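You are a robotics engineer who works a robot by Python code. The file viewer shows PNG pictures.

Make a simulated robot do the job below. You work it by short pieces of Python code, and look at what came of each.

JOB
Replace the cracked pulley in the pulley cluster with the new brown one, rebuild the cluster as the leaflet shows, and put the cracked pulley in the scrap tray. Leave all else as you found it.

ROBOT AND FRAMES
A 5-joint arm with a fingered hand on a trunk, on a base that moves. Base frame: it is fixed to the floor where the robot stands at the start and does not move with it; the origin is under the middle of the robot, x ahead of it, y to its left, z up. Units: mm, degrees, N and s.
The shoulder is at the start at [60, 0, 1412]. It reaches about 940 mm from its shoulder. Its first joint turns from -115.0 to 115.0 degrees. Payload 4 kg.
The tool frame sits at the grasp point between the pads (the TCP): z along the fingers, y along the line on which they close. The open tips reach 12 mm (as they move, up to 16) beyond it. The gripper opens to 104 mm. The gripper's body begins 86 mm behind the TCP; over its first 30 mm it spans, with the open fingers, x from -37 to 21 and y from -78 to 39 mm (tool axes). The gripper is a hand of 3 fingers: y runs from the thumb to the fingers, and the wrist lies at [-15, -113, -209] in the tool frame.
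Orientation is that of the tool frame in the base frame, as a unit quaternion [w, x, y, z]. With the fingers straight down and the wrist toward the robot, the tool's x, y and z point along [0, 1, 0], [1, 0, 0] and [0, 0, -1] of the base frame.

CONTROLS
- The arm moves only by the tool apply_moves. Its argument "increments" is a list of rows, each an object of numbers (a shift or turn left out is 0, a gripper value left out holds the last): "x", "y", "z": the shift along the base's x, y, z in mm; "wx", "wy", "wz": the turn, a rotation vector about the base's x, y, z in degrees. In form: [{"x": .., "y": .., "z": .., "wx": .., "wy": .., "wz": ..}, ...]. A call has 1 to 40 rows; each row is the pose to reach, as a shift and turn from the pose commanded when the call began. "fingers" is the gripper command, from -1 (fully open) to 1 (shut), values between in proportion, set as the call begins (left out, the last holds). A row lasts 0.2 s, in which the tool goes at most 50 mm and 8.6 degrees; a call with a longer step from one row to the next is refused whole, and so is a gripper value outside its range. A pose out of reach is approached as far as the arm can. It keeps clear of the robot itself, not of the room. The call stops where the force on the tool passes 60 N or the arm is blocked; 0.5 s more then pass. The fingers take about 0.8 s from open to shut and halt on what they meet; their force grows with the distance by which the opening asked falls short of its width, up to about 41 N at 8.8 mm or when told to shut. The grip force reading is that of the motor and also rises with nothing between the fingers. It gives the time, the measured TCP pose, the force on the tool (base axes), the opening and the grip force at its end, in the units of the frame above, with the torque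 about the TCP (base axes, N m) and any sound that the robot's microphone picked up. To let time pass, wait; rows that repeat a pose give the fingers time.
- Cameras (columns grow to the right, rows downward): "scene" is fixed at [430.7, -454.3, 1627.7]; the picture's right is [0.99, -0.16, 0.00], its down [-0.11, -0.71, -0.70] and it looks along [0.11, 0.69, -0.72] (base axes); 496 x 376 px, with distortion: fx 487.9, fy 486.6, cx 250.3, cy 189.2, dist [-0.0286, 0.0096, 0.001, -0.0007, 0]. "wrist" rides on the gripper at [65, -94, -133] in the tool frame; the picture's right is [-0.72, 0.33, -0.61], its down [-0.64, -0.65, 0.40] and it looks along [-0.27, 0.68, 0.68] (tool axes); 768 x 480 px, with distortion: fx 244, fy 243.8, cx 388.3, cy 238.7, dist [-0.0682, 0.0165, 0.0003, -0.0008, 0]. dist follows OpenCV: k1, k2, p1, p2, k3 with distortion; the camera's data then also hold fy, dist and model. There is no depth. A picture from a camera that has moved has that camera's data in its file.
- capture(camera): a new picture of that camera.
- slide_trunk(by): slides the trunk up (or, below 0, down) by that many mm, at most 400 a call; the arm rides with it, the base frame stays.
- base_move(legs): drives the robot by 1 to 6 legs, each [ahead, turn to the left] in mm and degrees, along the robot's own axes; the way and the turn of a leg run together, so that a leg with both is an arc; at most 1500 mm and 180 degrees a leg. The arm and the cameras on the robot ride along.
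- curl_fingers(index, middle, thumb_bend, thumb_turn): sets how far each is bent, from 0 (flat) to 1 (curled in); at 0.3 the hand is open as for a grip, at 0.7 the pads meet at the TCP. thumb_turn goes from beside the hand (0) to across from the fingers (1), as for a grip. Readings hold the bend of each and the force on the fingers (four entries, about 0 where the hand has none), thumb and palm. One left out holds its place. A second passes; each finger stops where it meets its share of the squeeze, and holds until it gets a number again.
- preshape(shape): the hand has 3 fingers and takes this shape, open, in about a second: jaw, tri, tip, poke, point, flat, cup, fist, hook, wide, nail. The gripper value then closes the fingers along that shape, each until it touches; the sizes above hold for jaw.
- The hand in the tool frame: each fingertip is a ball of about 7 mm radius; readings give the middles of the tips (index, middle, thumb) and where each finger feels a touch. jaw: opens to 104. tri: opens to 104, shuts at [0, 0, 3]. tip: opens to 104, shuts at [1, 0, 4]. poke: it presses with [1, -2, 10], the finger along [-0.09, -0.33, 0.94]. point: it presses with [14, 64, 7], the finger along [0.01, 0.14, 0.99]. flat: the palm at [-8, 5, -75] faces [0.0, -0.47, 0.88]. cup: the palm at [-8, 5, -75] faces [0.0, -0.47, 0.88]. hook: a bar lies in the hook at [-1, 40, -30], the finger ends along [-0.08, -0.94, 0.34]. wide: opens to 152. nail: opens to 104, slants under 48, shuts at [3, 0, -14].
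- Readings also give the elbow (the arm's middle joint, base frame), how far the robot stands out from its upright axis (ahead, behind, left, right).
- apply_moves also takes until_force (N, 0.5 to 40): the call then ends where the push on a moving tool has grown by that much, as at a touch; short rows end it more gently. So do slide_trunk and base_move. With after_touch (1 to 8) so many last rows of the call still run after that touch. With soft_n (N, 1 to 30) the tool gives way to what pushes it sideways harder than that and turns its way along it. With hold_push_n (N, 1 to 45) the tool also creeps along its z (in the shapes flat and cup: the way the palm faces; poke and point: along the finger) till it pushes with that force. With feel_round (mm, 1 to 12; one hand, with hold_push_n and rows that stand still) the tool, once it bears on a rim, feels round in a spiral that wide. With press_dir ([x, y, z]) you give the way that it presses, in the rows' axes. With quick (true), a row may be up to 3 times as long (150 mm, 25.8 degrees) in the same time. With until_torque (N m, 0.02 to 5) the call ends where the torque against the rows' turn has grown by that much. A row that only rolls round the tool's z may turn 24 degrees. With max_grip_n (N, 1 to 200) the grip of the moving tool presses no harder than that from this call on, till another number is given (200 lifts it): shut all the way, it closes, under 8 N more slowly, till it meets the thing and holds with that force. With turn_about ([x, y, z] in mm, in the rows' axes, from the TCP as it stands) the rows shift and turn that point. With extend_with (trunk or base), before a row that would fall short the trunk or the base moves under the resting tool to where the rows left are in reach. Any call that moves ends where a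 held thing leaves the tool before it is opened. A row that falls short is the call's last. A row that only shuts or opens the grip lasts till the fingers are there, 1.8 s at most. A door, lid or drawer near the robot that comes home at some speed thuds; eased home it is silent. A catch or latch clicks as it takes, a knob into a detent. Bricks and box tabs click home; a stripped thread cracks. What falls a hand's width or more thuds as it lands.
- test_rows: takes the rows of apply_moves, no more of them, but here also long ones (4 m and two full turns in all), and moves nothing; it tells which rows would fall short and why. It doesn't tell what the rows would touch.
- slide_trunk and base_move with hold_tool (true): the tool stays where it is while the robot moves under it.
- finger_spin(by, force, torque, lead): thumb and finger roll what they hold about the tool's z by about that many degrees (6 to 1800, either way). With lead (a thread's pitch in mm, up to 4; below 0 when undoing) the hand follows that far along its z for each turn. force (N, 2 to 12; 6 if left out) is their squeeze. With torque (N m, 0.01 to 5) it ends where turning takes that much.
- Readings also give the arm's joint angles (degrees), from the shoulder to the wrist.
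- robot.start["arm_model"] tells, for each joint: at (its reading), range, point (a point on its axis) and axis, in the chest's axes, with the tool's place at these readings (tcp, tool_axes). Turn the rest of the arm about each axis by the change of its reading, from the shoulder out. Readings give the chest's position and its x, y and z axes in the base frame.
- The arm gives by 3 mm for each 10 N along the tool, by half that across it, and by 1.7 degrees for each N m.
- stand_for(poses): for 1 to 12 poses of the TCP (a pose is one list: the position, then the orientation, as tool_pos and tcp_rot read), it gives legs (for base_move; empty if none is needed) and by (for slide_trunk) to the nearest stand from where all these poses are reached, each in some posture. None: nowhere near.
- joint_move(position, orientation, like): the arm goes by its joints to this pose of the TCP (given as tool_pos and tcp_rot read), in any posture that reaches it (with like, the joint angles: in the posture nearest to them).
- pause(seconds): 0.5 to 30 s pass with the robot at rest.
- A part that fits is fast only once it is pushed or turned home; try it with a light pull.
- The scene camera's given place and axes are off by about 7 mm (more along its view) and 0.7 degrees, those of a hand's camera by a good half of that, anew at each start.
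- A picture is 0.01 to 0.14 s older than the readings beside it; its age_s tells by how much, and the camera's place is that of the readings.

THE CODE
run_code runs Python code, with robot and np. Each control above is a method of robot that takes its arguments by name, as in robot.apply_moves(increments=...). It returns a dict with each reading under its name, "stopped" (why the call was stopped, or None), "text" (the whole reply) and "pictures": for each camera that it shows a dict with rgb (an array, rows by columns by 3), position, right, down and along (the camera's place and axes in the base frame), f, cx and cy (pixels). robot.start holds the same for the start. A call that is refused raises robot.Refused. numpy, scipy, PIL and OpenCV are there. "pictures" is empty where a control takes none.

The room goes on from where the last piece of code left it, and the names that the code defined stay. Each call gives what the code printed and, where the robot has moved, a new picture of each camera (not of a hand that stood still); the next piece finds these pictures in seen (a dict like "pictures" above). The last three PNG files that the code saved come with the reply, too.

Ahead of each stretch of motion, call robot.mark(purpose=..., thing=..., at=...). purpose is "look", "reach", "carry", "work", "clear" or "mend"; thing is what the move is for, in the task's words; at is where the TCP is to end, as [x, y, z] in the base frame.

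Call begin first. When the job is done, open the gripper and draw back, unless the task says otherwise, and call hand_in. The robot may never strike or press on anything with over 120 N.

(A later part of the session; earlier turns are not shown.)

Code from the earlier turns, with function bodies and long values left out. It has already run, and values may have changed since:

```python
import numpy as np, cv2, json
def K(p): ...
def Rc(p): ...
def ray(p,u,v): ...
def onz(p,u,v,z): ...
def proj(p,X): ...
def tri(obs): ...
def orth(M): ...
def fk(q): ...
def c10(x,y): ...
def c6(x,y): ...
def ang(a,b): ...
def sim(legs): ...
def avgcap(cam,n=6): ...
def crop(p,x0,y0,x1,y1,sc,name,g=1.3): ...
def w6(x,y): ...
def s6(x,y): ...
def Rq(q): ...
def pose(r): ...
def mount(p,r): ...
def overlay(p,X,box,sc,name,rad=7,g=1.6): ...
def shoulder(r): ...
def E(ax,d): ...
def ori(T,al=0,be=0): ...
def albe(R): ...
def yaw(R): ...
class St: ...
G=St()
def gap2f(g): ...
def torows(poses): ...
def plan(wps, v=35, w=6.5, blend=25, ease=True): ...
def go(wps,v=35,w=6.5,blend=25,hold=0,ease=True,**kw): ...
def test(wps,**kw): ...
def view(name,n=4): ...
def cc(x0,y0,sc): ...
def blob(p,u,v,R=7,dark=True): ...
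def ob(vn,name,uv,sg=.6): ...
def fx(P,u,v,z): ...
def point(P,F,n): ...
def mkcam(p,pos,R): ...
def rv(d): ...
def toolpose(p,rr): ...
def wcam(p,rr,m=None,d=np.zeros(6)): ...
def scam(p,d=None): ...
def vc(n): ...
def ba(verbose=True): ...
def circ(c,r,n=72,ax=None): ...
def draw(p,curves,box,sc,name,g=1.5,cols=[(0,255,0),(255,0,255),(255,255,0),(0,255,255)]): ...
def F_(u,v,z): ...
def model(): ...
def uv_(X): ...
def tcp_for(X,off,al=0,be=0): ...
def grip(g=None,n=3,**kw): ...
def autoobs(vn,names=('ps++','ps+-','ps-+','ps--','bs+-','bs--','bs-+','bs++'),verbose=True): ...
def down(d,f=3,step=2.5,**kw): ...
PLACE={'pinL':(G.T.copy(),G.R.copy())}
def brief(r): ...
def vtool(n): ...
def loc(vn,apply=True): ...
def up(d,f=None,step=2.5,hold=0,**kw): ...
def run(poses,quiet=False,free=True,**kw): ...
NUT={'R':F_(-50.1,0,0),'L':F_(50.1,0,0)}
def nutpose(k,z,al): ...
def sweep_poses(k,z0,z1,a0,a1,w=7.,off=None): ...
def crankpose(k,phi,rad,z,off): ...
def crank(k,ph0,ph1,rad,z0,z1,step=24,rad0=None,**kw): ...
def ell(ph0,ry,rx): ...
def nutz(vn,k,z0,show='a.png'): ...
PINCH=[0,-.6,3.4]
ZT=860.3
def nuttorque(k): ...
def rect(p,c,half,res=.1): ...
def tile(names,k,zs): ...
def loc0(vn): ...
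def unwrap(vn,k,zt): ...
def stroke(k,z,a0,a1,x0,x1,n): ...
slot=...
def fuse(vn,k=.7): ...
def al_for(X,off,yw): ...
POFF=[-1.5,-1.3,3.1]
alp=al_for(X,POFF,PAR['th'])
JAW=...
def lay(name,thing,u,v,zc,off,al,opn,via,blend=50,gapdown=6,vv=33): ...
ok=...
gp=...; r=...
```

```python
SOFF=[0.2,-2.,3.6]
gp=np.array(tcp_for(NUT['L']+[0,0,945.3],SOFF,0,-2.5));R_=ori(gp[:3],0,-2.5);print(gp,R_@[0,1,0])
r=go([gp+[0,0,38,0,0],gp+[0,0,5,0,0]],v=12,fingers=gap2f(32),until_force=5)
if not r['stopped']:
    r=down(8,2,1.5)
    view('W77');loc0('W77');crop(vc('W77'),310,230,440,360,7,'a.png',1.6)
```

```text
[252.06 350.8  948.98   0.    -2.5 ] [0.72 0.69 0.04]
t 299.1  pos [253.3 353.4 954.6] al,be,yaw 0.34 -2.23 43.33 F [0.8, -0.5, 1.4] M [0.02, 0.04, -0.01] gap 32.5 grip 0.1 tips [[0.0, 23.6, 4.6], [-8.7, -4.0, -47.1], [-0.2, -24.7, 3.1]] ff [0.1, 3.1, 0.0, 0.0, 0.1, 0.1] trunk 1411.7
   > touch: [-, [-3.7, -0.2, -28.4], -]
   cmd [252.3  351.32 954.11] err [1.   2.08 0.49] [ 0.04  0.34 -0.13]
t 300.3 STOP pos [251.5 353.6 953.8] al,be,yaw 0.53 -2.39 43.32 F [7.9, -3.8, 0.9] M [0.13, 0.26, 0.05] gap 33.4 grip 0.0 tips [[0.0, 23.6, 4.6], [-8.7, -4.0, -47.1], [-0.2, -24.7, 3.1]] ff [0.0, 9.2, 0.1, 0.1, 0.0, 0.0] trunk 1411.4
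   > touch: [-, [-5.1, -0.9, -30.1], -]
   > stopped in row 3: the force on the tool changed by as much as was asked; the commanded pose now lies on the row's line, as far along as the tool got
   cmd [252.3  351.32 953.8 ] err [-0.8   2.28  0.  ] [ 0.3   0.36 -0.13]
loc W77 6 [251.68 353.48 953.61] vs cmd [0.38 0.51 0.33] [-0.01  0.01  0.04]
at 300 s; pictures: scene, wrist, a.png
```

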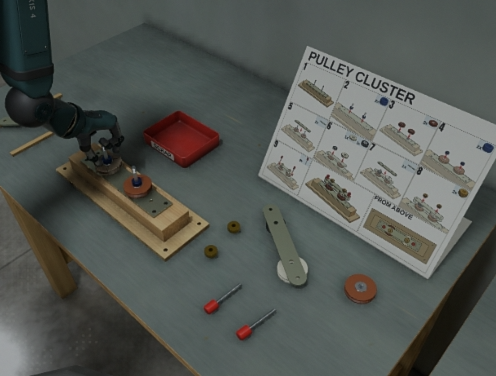

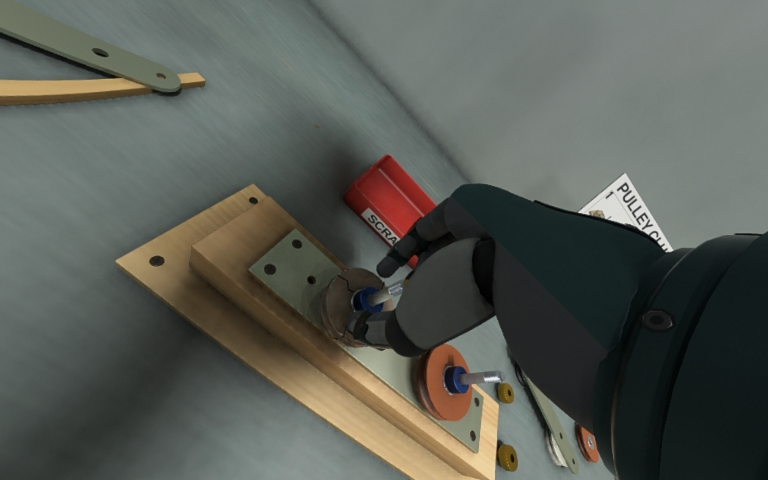

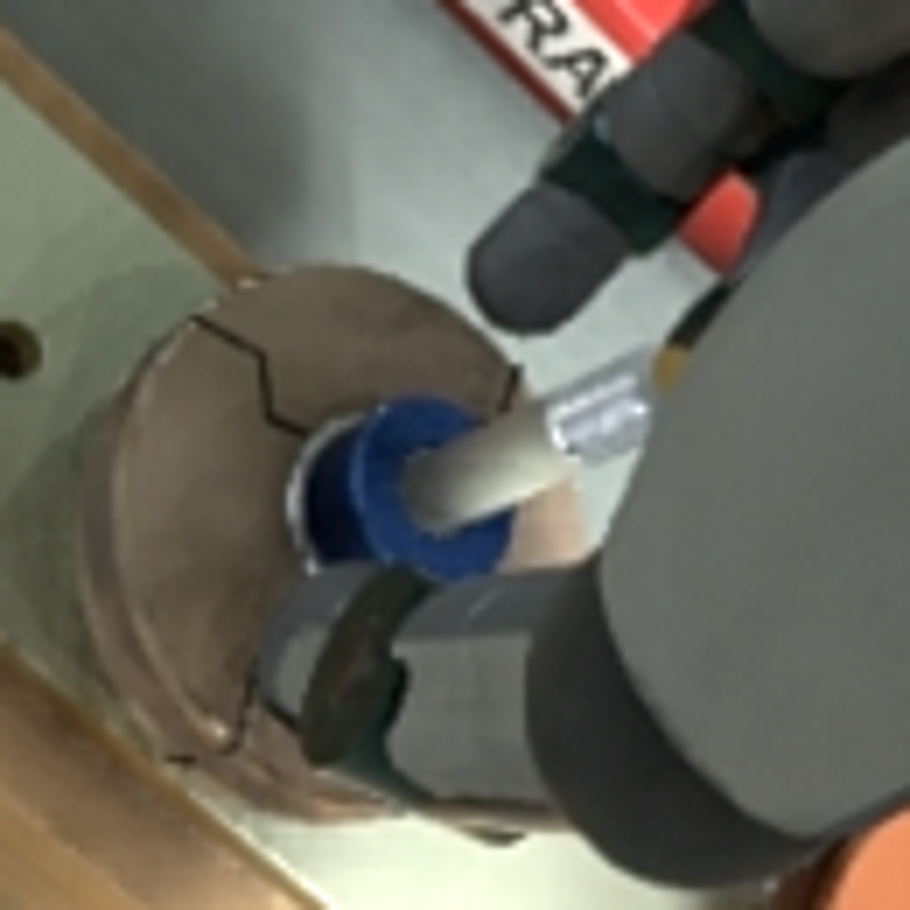

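```python
robot.mark(purpose='reach',thing='blue spacer',at=gp[:3].tolist())
G.T=np.array([251.0,352.6,953.8])
gp=np.array(tcp_for(NUT['L']+[0,0,945.3],SOFF,10,-2.5))
r=go([gp+[0,0,7,0,0]],v=10,w=4)
view('W78');fuse('W78')
r=go([gp+[0,0,2.5,0,0]],v=4,until_force=2.5)
if not r['stopped']: r=down(5,1.8,1.25)
view('W79');loc0('W79');crop(vc('W79'),310,230,440,360,7,'a.png',1.6);T,R=vtool('W79');print(R.T@(NUT['L']+[0,0,947.7]-T))
```

```text
t 302.5  pos [253.4 349.3 954.3] al,be,yaw 9.91 -2.21 29.68 F [0.1, -0.2, 0.1] M [-0.02, 0.02, -0.01] gap 33.5 grip 0.1 tips [[0.4, 24.3, 3.8], [-8.2, -4.4, -47.6], [-0.2, -24.7, 3.1]] ff [0.1, 0.0, 0.1, 0.0, 0.0, 0.0] trunk 1411.5
   cmd [252.75 349.76 955.58] err [ 0.65 -0.46 -1.28] [-0.18  0.17 -0.07]
loc W78 7 [252.97 349.08 954.35] vs cmd [-0.14  0.23  0.09] [ 0.03  0.01 -0.03]
t 303.2  pos [252.3 349.6 952.7] al,be,yaw 10.25 -2.54 29.58 F [0.0, -0.2, 0.8] M [0.02, 0.01, -0.05] gap 33.5 grip 0.2 tips [[0.4, 24.3, 3.8], [-8.2, -4.4, -47.6], [-0.2, -24.7, 3.1]] ff [0.0, 0.1, 0.1, 0.1, 0.0, 0.0] trunk 1411.5
   cmd [252.53 349.82 951.66] err [-0.23 -0.22  1.04] [ 0.19  0.07 -0.13]
t 304.4 STOP pos [253.5 350.2 949.9] al,be,yaw 10.25 -2.54 29.58 F [-0.3, 0.9, 0.1] M [-0.05, 0.05, 0.0] gap 33.7 grip 0.2 tips [[0.4, 24.3, 3.8], [-8.2, -4.4, -47.6], [-0.2, -24.7, 3.1]] ff [0.0, 0.0, 0.0, 0.0, 0.5, 0.0] trunk 1411.5
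   > touch: [-, -, [-6.3, -26.0, 11.9]]
   > stopped in row 4: the force on the tool changed by as much as was asked; the commanded pose now lies on the row's line, as far along as the tool got
   cmd [252.53 349.82 949.9 ] err [0.97 0.38 0.  ] [ 0.19  0.07 -0.11]
loc W79 7 [252.63 349.1  949.8 ] vs cmd [ 0.38 -0.06  0.09] [-0.02 -0.01 -0.05]
[ 1.13 -1.59  2.27]
at 304 s; pictures: scene, wrist, a.png
```

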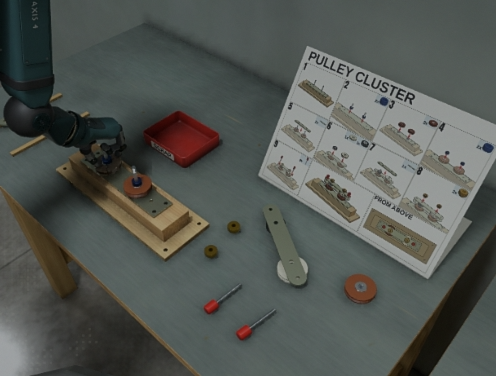

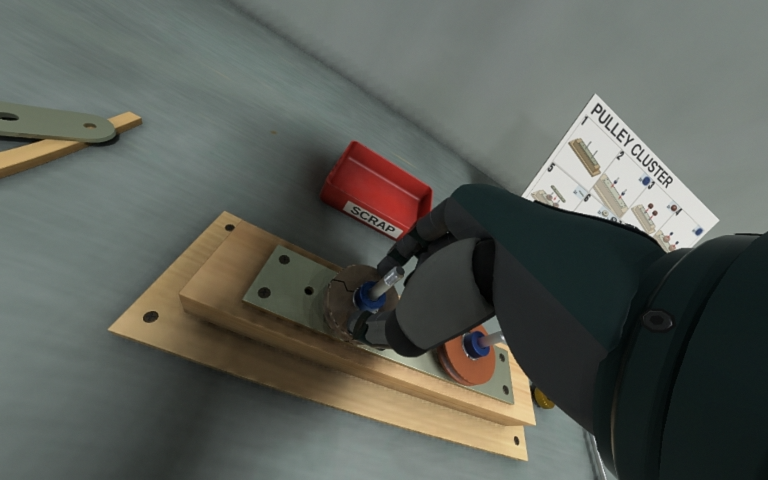

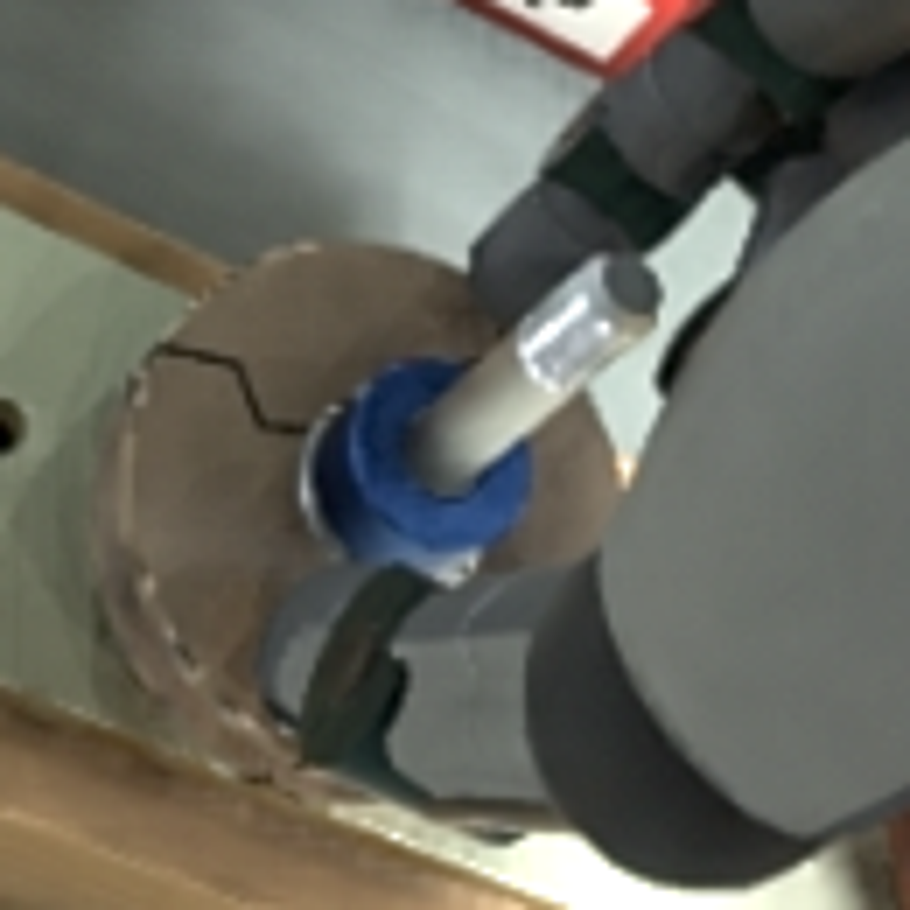

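```python
r=grip(n=1,max_grip_n=8)
view('W80');crop(vc('W80'),310,230,440,360,7,'a.png',1.6)
robot.mark(purpose='carry',thing='blue spacer',at=F_(-175,150,874).tolist())
r=up(14,4,3.5)
view('W81');loc0('W81');crop(vc('W81'),310,230,440,360,7,'b.png',1.6)
```

```text
t 305.1  pos [253.2 350.  950.3] al,be,yaw 10.09 -2.49 29.49 F [-1.3, -0.9, 1.3] M [-0.02, 0.04, -0.01] gap 14.4 grip 0.0 tips [[0.3, 14.7, 5.1], [-9.1, -4.0, -47.5], [0.1, -17.4, 2.7]] ff [0.3, 0.1, 0.0, 0.0, 3.0, 0.0] trunk 1411.6
   > mean force: [-0.19, -0.33, 1.08]
   > touch: [[2.0, 9.1, 5.7], -, [-3.5, -16.0, 9.1]]
   cmd [252.53 349.82 949.9 ] err [0.67 0.18 0.4 ] [ 0.03  0.03 -0.2 ]
t 306.5  pos [252.8 350.6 963.6] al,be,yaw 10.25 -2.54 29.58 F [-1.1, -1.6, -0.9] M [0.0, -0.02, -0.02] gap 14.4 grip 8.0 tips [[1.0, 13.2, 4.4], [-8.7, -2.7, -57.4], [0.0, -15.7, 3.3]] ff [7.7, 0.0, 0.0, 0.0, 7.9, 0.0] trunk 1411.5
   > touch: [[0.4, 8.2, 4.2], -, [-0.3, -11.0, 3.0]]
   cmd [252.53 349.82 963.9 ] err [ 0.27  0.78 -0.3 ] [ 0.19  0.07 -0.11]
loc W81 7 [252.33 349.56 963.36] vs cmd [ 0.22 -0.44 -0.24] [ 0.01 -0.01  0.07]
at 307 s; pictures: scene, wrist, a.png, b.png
```

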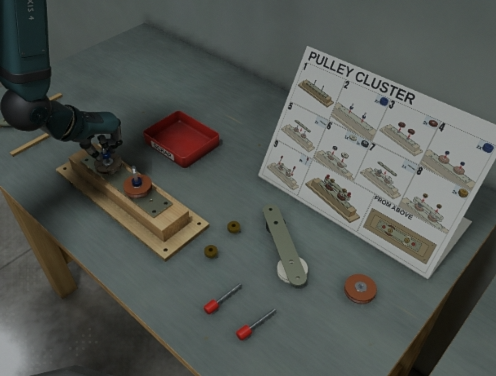

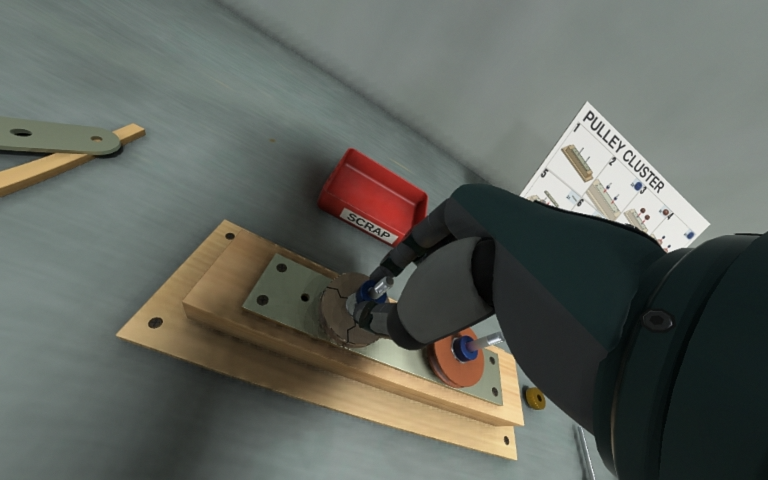

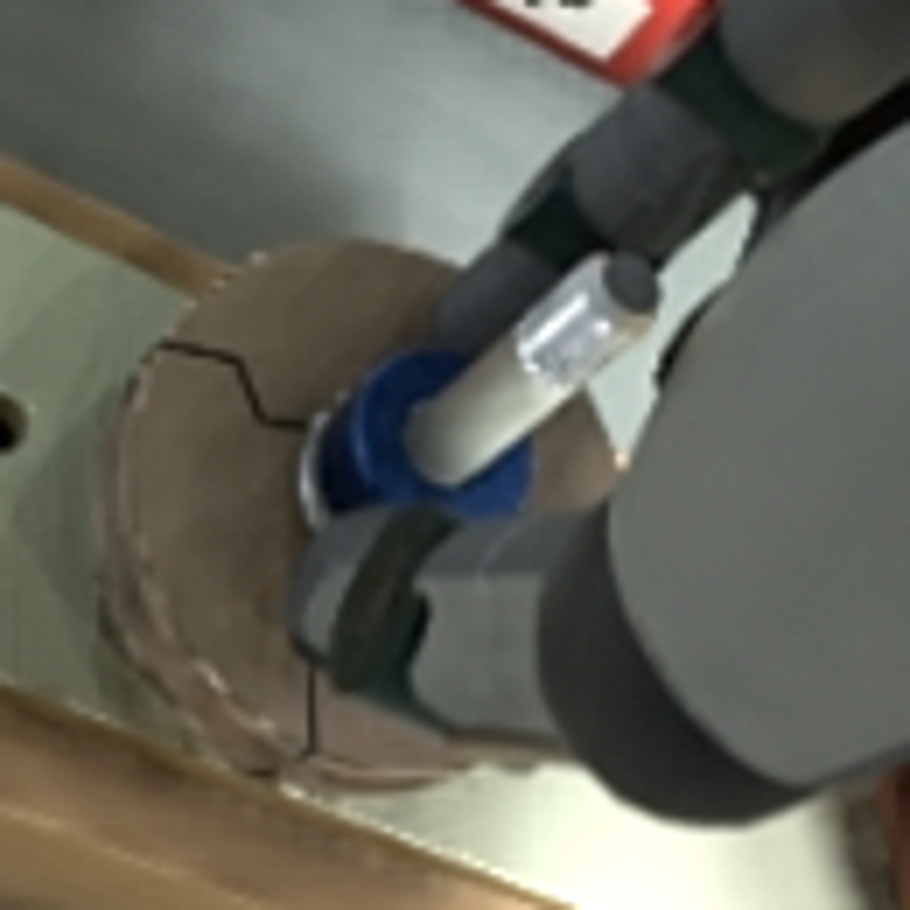

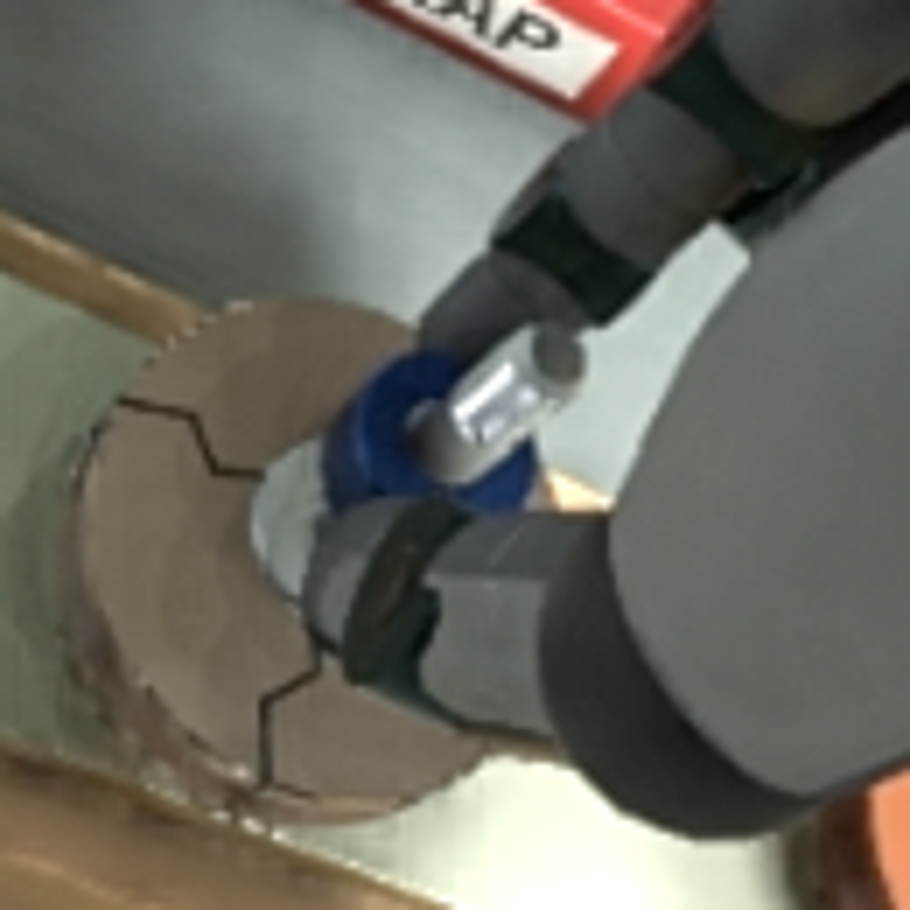

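```python
r=up(42,4,6)
view('W82');crop(vc('W82'),310,230,440,360,7,'a.png',1.6)
if not r['stopped'] and r['grasp_force']>4:
    tg=np.array(tcp_for(F_(-170,150,ZT+9.5),SOFF,10,-2.5))
    r=go([list(F_(20,30,1015))+[10,-2.5],list(F_(-150,140,1000))+[10,-2.5],tg+[0,0,50,0,0],tg+[0,0,6,0,0]],blend=50,v=30)
    r=down(12,2,1.5)
    if r['stopped']:
        PLACE['spacer']=(G.T.copy(),G.R.copy())
        robot.mark(purpose='clear',thing='blue spacer',at=(G.T+[0,0,50]).tolist())
        r=grip(32,n=1)
        view('spacer_laid');crop(vc('spacer_laid'),310,230,440,360,7,'b.png',1.6)
        gp=np.array(tcp_for(NUT['L']+[0,0,931.3],JAW,0))
        robot.mark(purpose='reach',thing='cracked pulley',at=gp[:3].tolist())
        r=go([list(G.T+[0,0,140])+[3,0],gp+[0,0,85,0,0],gp+[0,0,66,0,0]],blend=50)
        r=robot.preshape(shape='jaw');G.r=r
        view('W83');fuse('W83')
        draw(vc('W83'),[circ(F_(50.1,0,936.5),28),circ(F_(50.1,0,924.5),28),circ(F_(50.1,0,983.3),4)],(280,250,400,370),8,'c.png',1.6)
```

```text
t 308.6  pos [ 254.   350.3 1005.5] al,be,yaw 10.09 -2.49 29.49 F [-0.2, 0.1, -0.6] M [-0.01, 0.02, 0.03] gap 14.3 grip 7.6 tips [[1.0, 13.2, 4.4], [-9.2, -2.9, -59.0], [0.6, -16.2, 2.7]] ff [7.1, 0.0, 0.0, 0.0, 7.0, 0.0] trunk 1411.5
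   > touch: [[1.1, 7.8, 3.7], -, [0.5, -10.4, 2.8]]
   cmd [ 252.53  349.82 1005.9 ] err [ 1.47  0.48 -0.4 ] [ 0.03  0.03 -0.2 ]
t 311.9  pos [507.5 269.1 878.5] al,be,yaw 10.11 -2.50 6.13 F [-0.1, -0.4, 0.4] M [0.0, 0.01, 0.0] gap 14.2 grip 8.1 tips [[1.0, 13.2, 4.4], [-9.2, -2.9, -59.0], [0.2, -16.0, 2.3]] ff [7.3, 0.0, 0.0, 0.1, 7.3, 0.0] trunk 1411.5
   > touch: [[0.1, 7.9, 3.8], -, [0.1, -9.7, 3.2]]
   cmd [506.81 269.26 879.22] err [ 0.69 -0.16 -0.72] [0.09 0.01 0.03]
t 313.5 STOP pos [506.9 270.4 872.6] al,be,yaw 10.11 -2.50 6.13 F [-0.9, 0.0, 2.1] M [0.02, -0.01, 0.03] gap 13.9 grip 8.4 tips [[1.0, 13.2, 4.4], [-9.2, -2.9, -59.0], [0.2, -16.0, 2.3]] ff [7.4, 0.0, 0.0, 0.1, 8.1, 0.0] trunk 1411.5
   > touch: [[0.6, 8.1, 4.8], -, [-1.1, -11.2, 4.2]]
   > stopped in row 6: the force on the tool changed by as much as was asked; the commanded pose now lies on the row's line, as far along as the tool got
   cmd [506.81 269.26 872.6 ] err [0.09 1.14 0.  ] [0.09 0.01 0.07]
t 315.0  pos [506.8 269.  872. ] al,be,yaw 10.11 -2.50 6.13 F [0.1, -0.3, 3.1] M [-0.06, 0.1, 0.03] gap 37.2 grip 0.1 tips [[0.5, 23.4, 4.1], [-8.9, -3.4, -47.8], [-0.4, -28.7, 3.4]] ff [0.0, 0.0, 0.0, 0.0, 3.0, 0.1] trunk 1411.6
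   > mean force: [0.59, -0.02, 1.35]
   > touch: [-, -, [-6.2, -30.4, 11.1]]
   cmd [506.81 269.26 872.6 ] err [-0.01 -0.26 -0.6 ] [0.09 0.01 0.07]
t 318.3  pos [ 252.9  351.1 1000.6] al,be,yaw 0.05 -0.11 43.59 F [0.8, 0.8, -0.9] M [-0.02, -0.02, -0.04] gap 34.1 grip 0.0 tips [[0.5, 23.4, 4.1], [-8.9, -3.4, -47.8], [-0.4, -23.1, 3.3]] ff [0.0, 0.0, 0.0, 0.0, 0.0, 0.0] trunk 1411.5
   cmd [ 250.52  351.67 1000.52] err [ 2.38 -0.57  0.08] [ 0.08 -0.04 -0.18]
loc W83 6 [ 252.08  350.82 1000.31] vs cmd [0.26 0.04 0.03] [-0.01 -0.01  0.01]
at 319 s; pictures: scene, wrist, a.png, b.png, c.png
```

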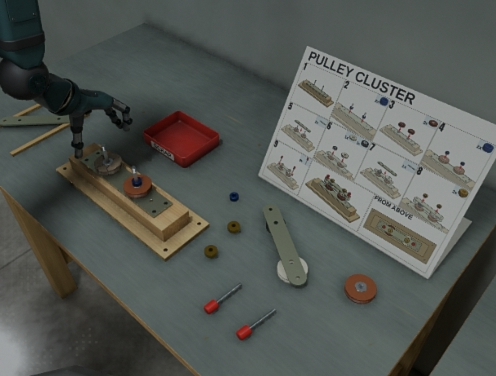

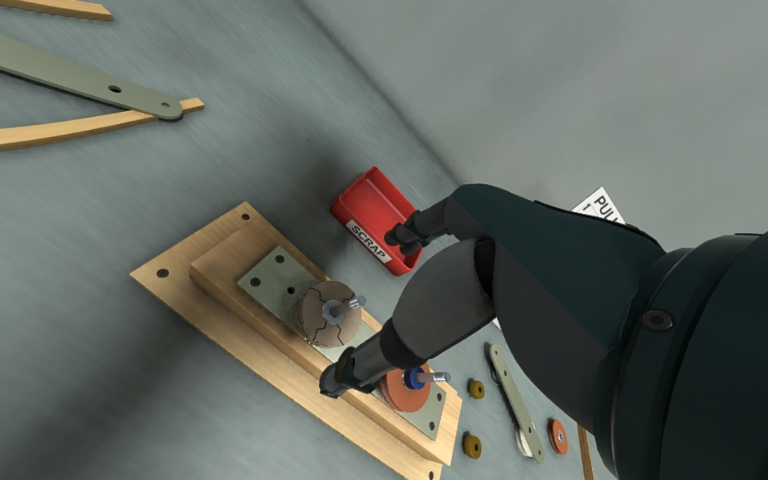

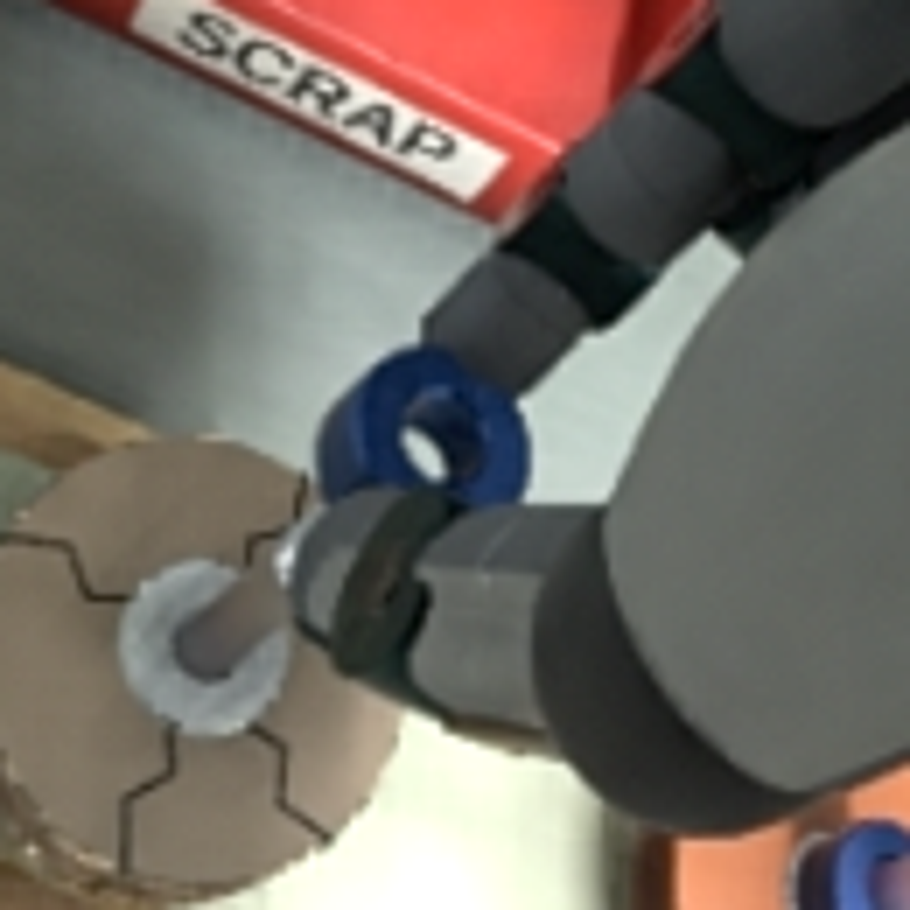

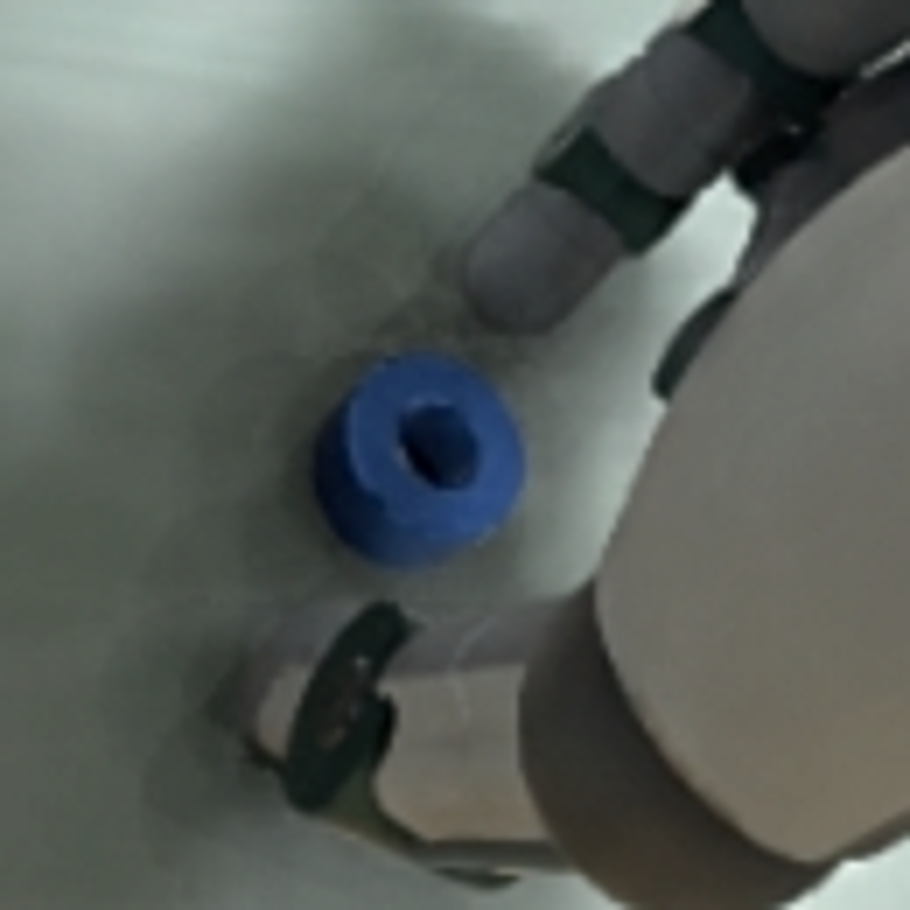

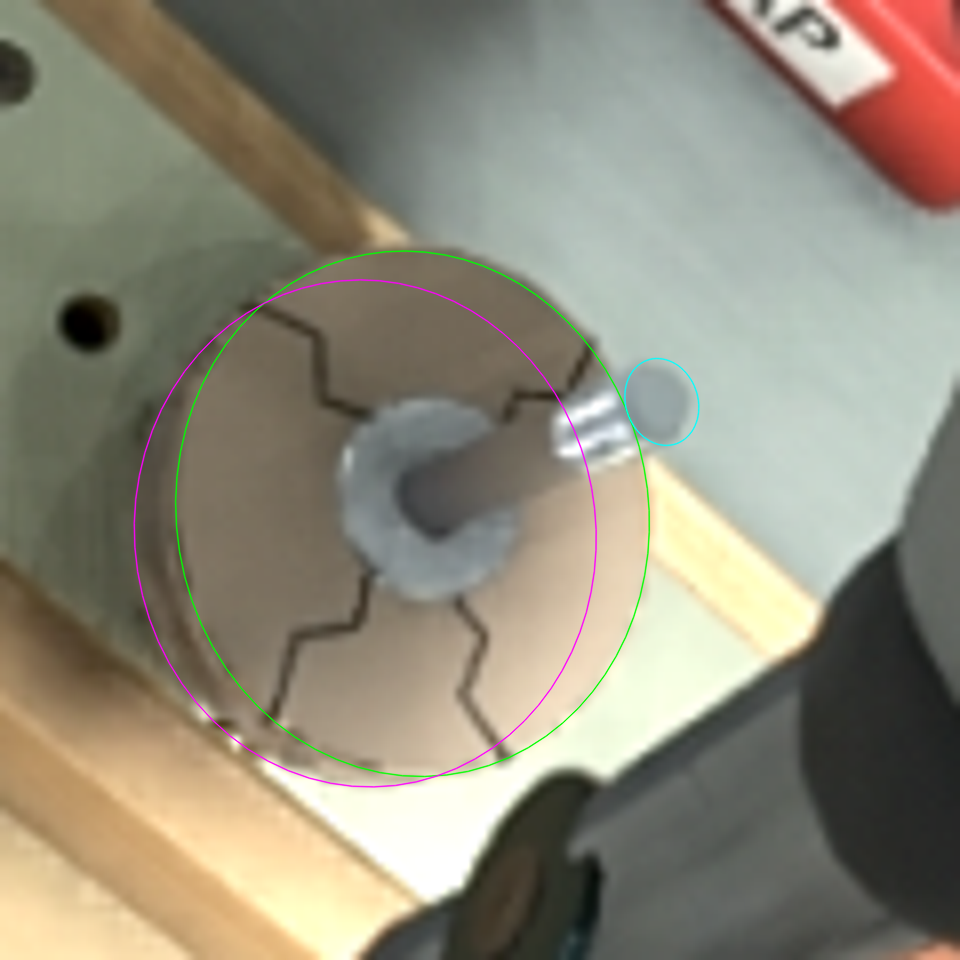

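```python
r=go([gp+[0,0,30,0,0],gp],v=12,until_force=5,fingers=gap2f(72))
if not r['stopped']:
    r=grip(n=1,max_grip_n=15)
    view('W84');loc0('W84');crop(vc('W84'),310,230,440,360,7,'a.png',1.3)
    robot.mark(purpose='carry',thing='cracked pulley',at=F_(54,205,877).tolist())
    r=up(72,6,6)
    view('W85');fuse('W85')
    def trayc(z): return np.array([F_(u,v,z) for u,v in[(-18,146),(126,146),(126,263),(-18,263),(-18,146)]])
    def dens(P,n=12): return np.concatenate([np.linspace(a,b,n) for a,b in zip(P[:-1],P[1:])])
    draw(vc('W85'),[dens(trayc(890))],(300,150,440,370),5,'b.png',1.3)
    draw(vc('W21'),[dens(trayc(890)),dens(trayc(862))],(140,190,320,330),6,'c.png',1.3)
```

```text
t 324.4  pos [248.  352.9 935.5] al,be,yaw 0.30 -0.12 43.74 F [-0.2, 0.6, -0.1] M [-0.02, 0.01, -0.03] gap 70.4 grip 0.0 tips [[6.2, 42.6, 4.1], [-10.4, 41.5, 3.4], [-0.1, -43.6, 2.6]] ff [0.1, 0.0, 0.0, 0.0, 0.1, 0.0] trunk 1411.5
   cmd [249.54 352.03 934.7 ] err [-1.54  0.87  0.8 ] [ 0.24  0.1  -0.06]
t 325.9  pos [247.7 352.7 935.4] al,be,yaw 0.30 -0.12 43.74 F [-0.9, 0.5, 0.8] M [-0.02, 0.0, 0.02] gap 49.2 grip 14.5 tips [[5.6, 31.9, 3.6], [-10.9, 32.4, 3.3], [-0.4, -31.6, 3.1]] ff [9.0, 5.7, 0.1, 0.0, 14.2, 0.1] trunk 1411.5
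   > mean force: [0.28, 0.14, 0.03]
   > touch: [[5.4, 27.4, 4.4], [-10.2, 27.6, 4.2], [-0.2, -28.5, 3.4]]
   cmd [249.54 352.03 934.7 ] err [-1.84  0.67  0.7 ] [ 0.24  0.1  -0.06]
loc W84 7 [247.69 352.07 934.86] vs cmd [0.15 0.41 0.2 ] [-0.   -0.01  0.05]
t 329.2  pos [ 247.4  352.6 1007. ] al,be,yaw 0.26 -0.02 43.74 F [1.0, 0.1, -0.8] M [-0.03, 0.01, -0.04] gap 48.5 grip 14.9 tips [[6.2, 30.2, 3.7], [-10.1, 32.9, 4.2], [-1.5, -32.4, 3.2]] ff [9.3, 5.6, 0.0, 0.1, 14.2, 0.1] trunk 1411.5
   > touch: [[5.6, 26.7, 3.9], [-9.2, 27.8, 3.7], [-2.3, -27.4, 3.1]]
   cmd [ 249.54  352.03 1006.7 ] err [-2.14  0.57  0.3 ] [ 0.14  0.14 -0.06]
loc W85 6 [ 247.4   351.98 1007.12] vs cmd [-0.26 -0.16  0.31] [-0.03  0.01 -0.02]
at 329 s; pictures: scene, wrist, a.png, b.png, c.png
```

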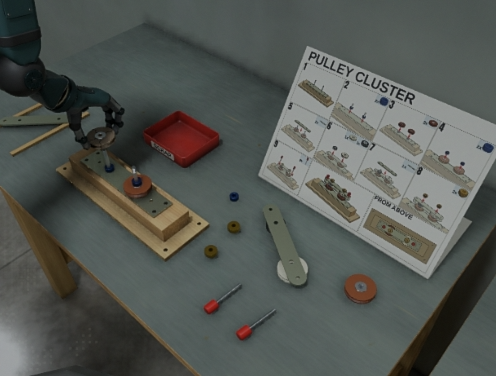

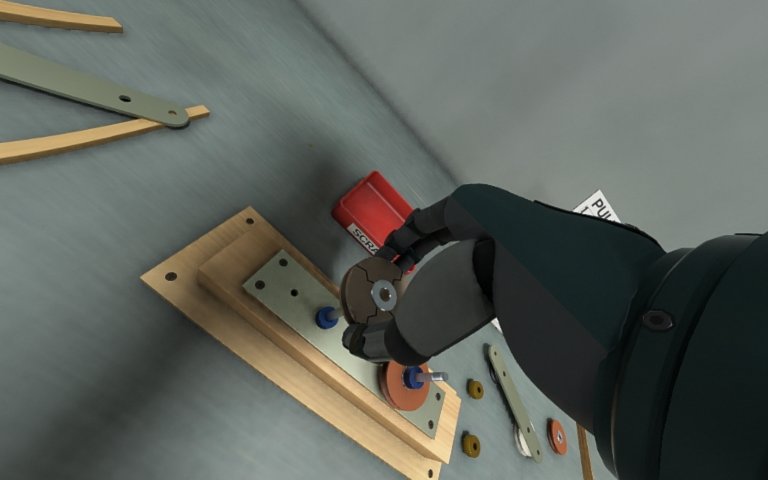

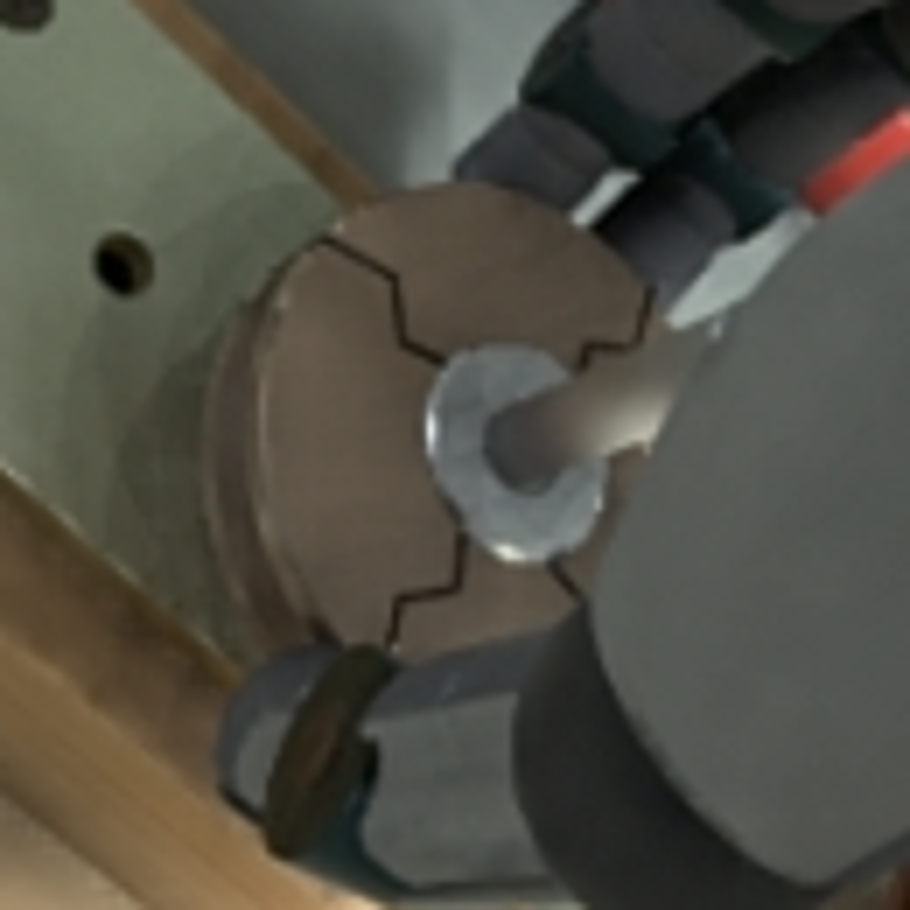

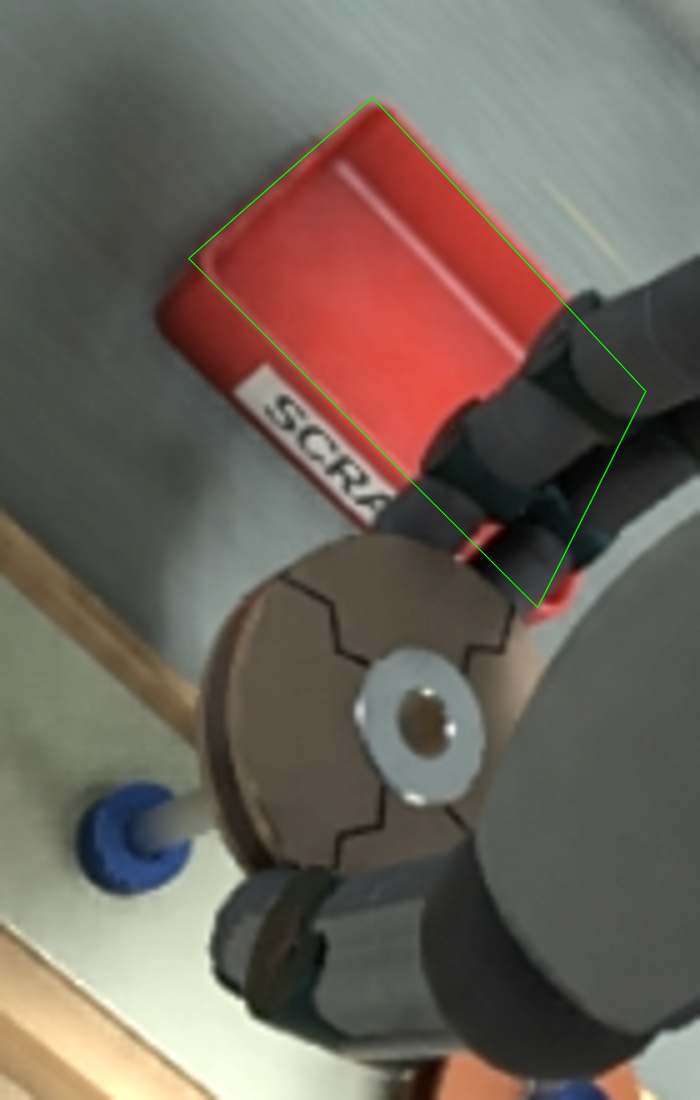

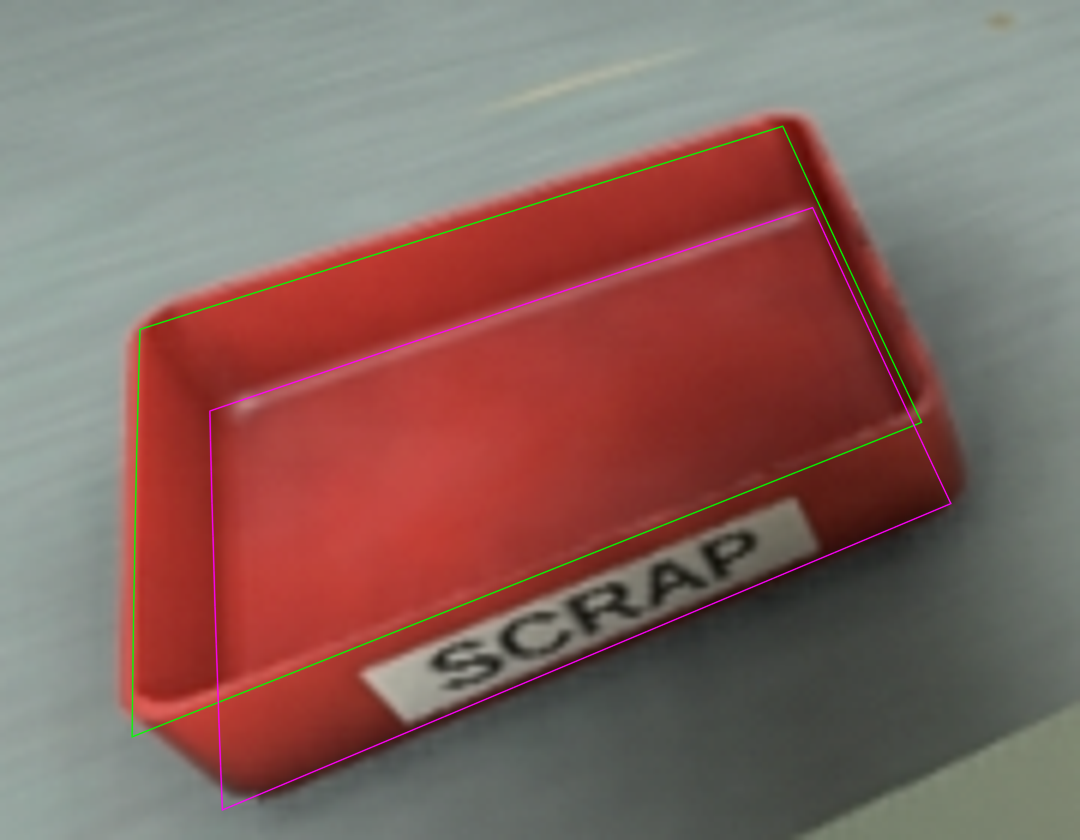

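```python
import inspect
print(G.T, albe(G.R))
print(PLACE)
```

```text
[ 248.04  351.99 1006.99] (np.float64(0.1516749156907469), np.float64(0.0038934927842543413))
{'pinL': (array([425.9,   7.2, 869.6]), array([[ 0.53,  0.52,  0.67],
       [ 0.33, -0.85,  0.41],
       [ 0.78,  0.  , -0.62]])), 'pinR': (array([470.51, -53.53, 873.9 ]), array([[ 0.58,  0.45,  0.67],
       [ 0.3 , -0.89,  0.34],
       [ 0.75,  0.  , -0.66]])), 'nutR': (array([445.75, 127.66, 873.4 ]), array([[-0.1,  1. ,  0. ],
       [ 1. ,  0.1, -0. ],
       [-0. ,  0. , -1. ]])), 'nutL': (array([498.33, 181.49, 873.6 ]), array([[-0.19,  0.98,  0.  ],
       [ 0.98,  0.19, -0.  ],
       [-0.  ,  0.  , -1.  ]])), 'top': (array([ 51.69, 625.67, 873.4 ]), array([[-0.99,  0.13,  0.02],
       [ 0.13,  0.99, -0.  ],
       [-0.02, -0.  , -1.  ]])), 'black': (array([579.  , 178.48, 872.  ]), array([[-0.16,  0.99,  0.  ],
       [ 0.99,  0.16, -0.  ],
       [-0.  ,  0.  , -1.  ]])), 'white': (array([589.25,  64.46, 872.1 ]), array([[ 0.03,  1.  ,  0.  ],
       [ 1.  , -0.03, -0.  ],
       [ 0.  ,  0.  , -1.  ]])), 'mid': (array([584.27, 123.66, 877.7 ]), array([[-0.1 ,  1.  ,  0.  ],
       [ 0.99,  0.1 , -0.02],
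       [-0.02,  0.  , -1.  ]])), 'spacer': (array([506.81, 269.26, 872.6 ]), array([[-0.11,  0.99,  0.02],
       [ 0.98,  0.11,  0.18],
       [ 0.17,  0.04, -0.98]]))}
at 329 s; pictures: none, as the robot has not moved
```

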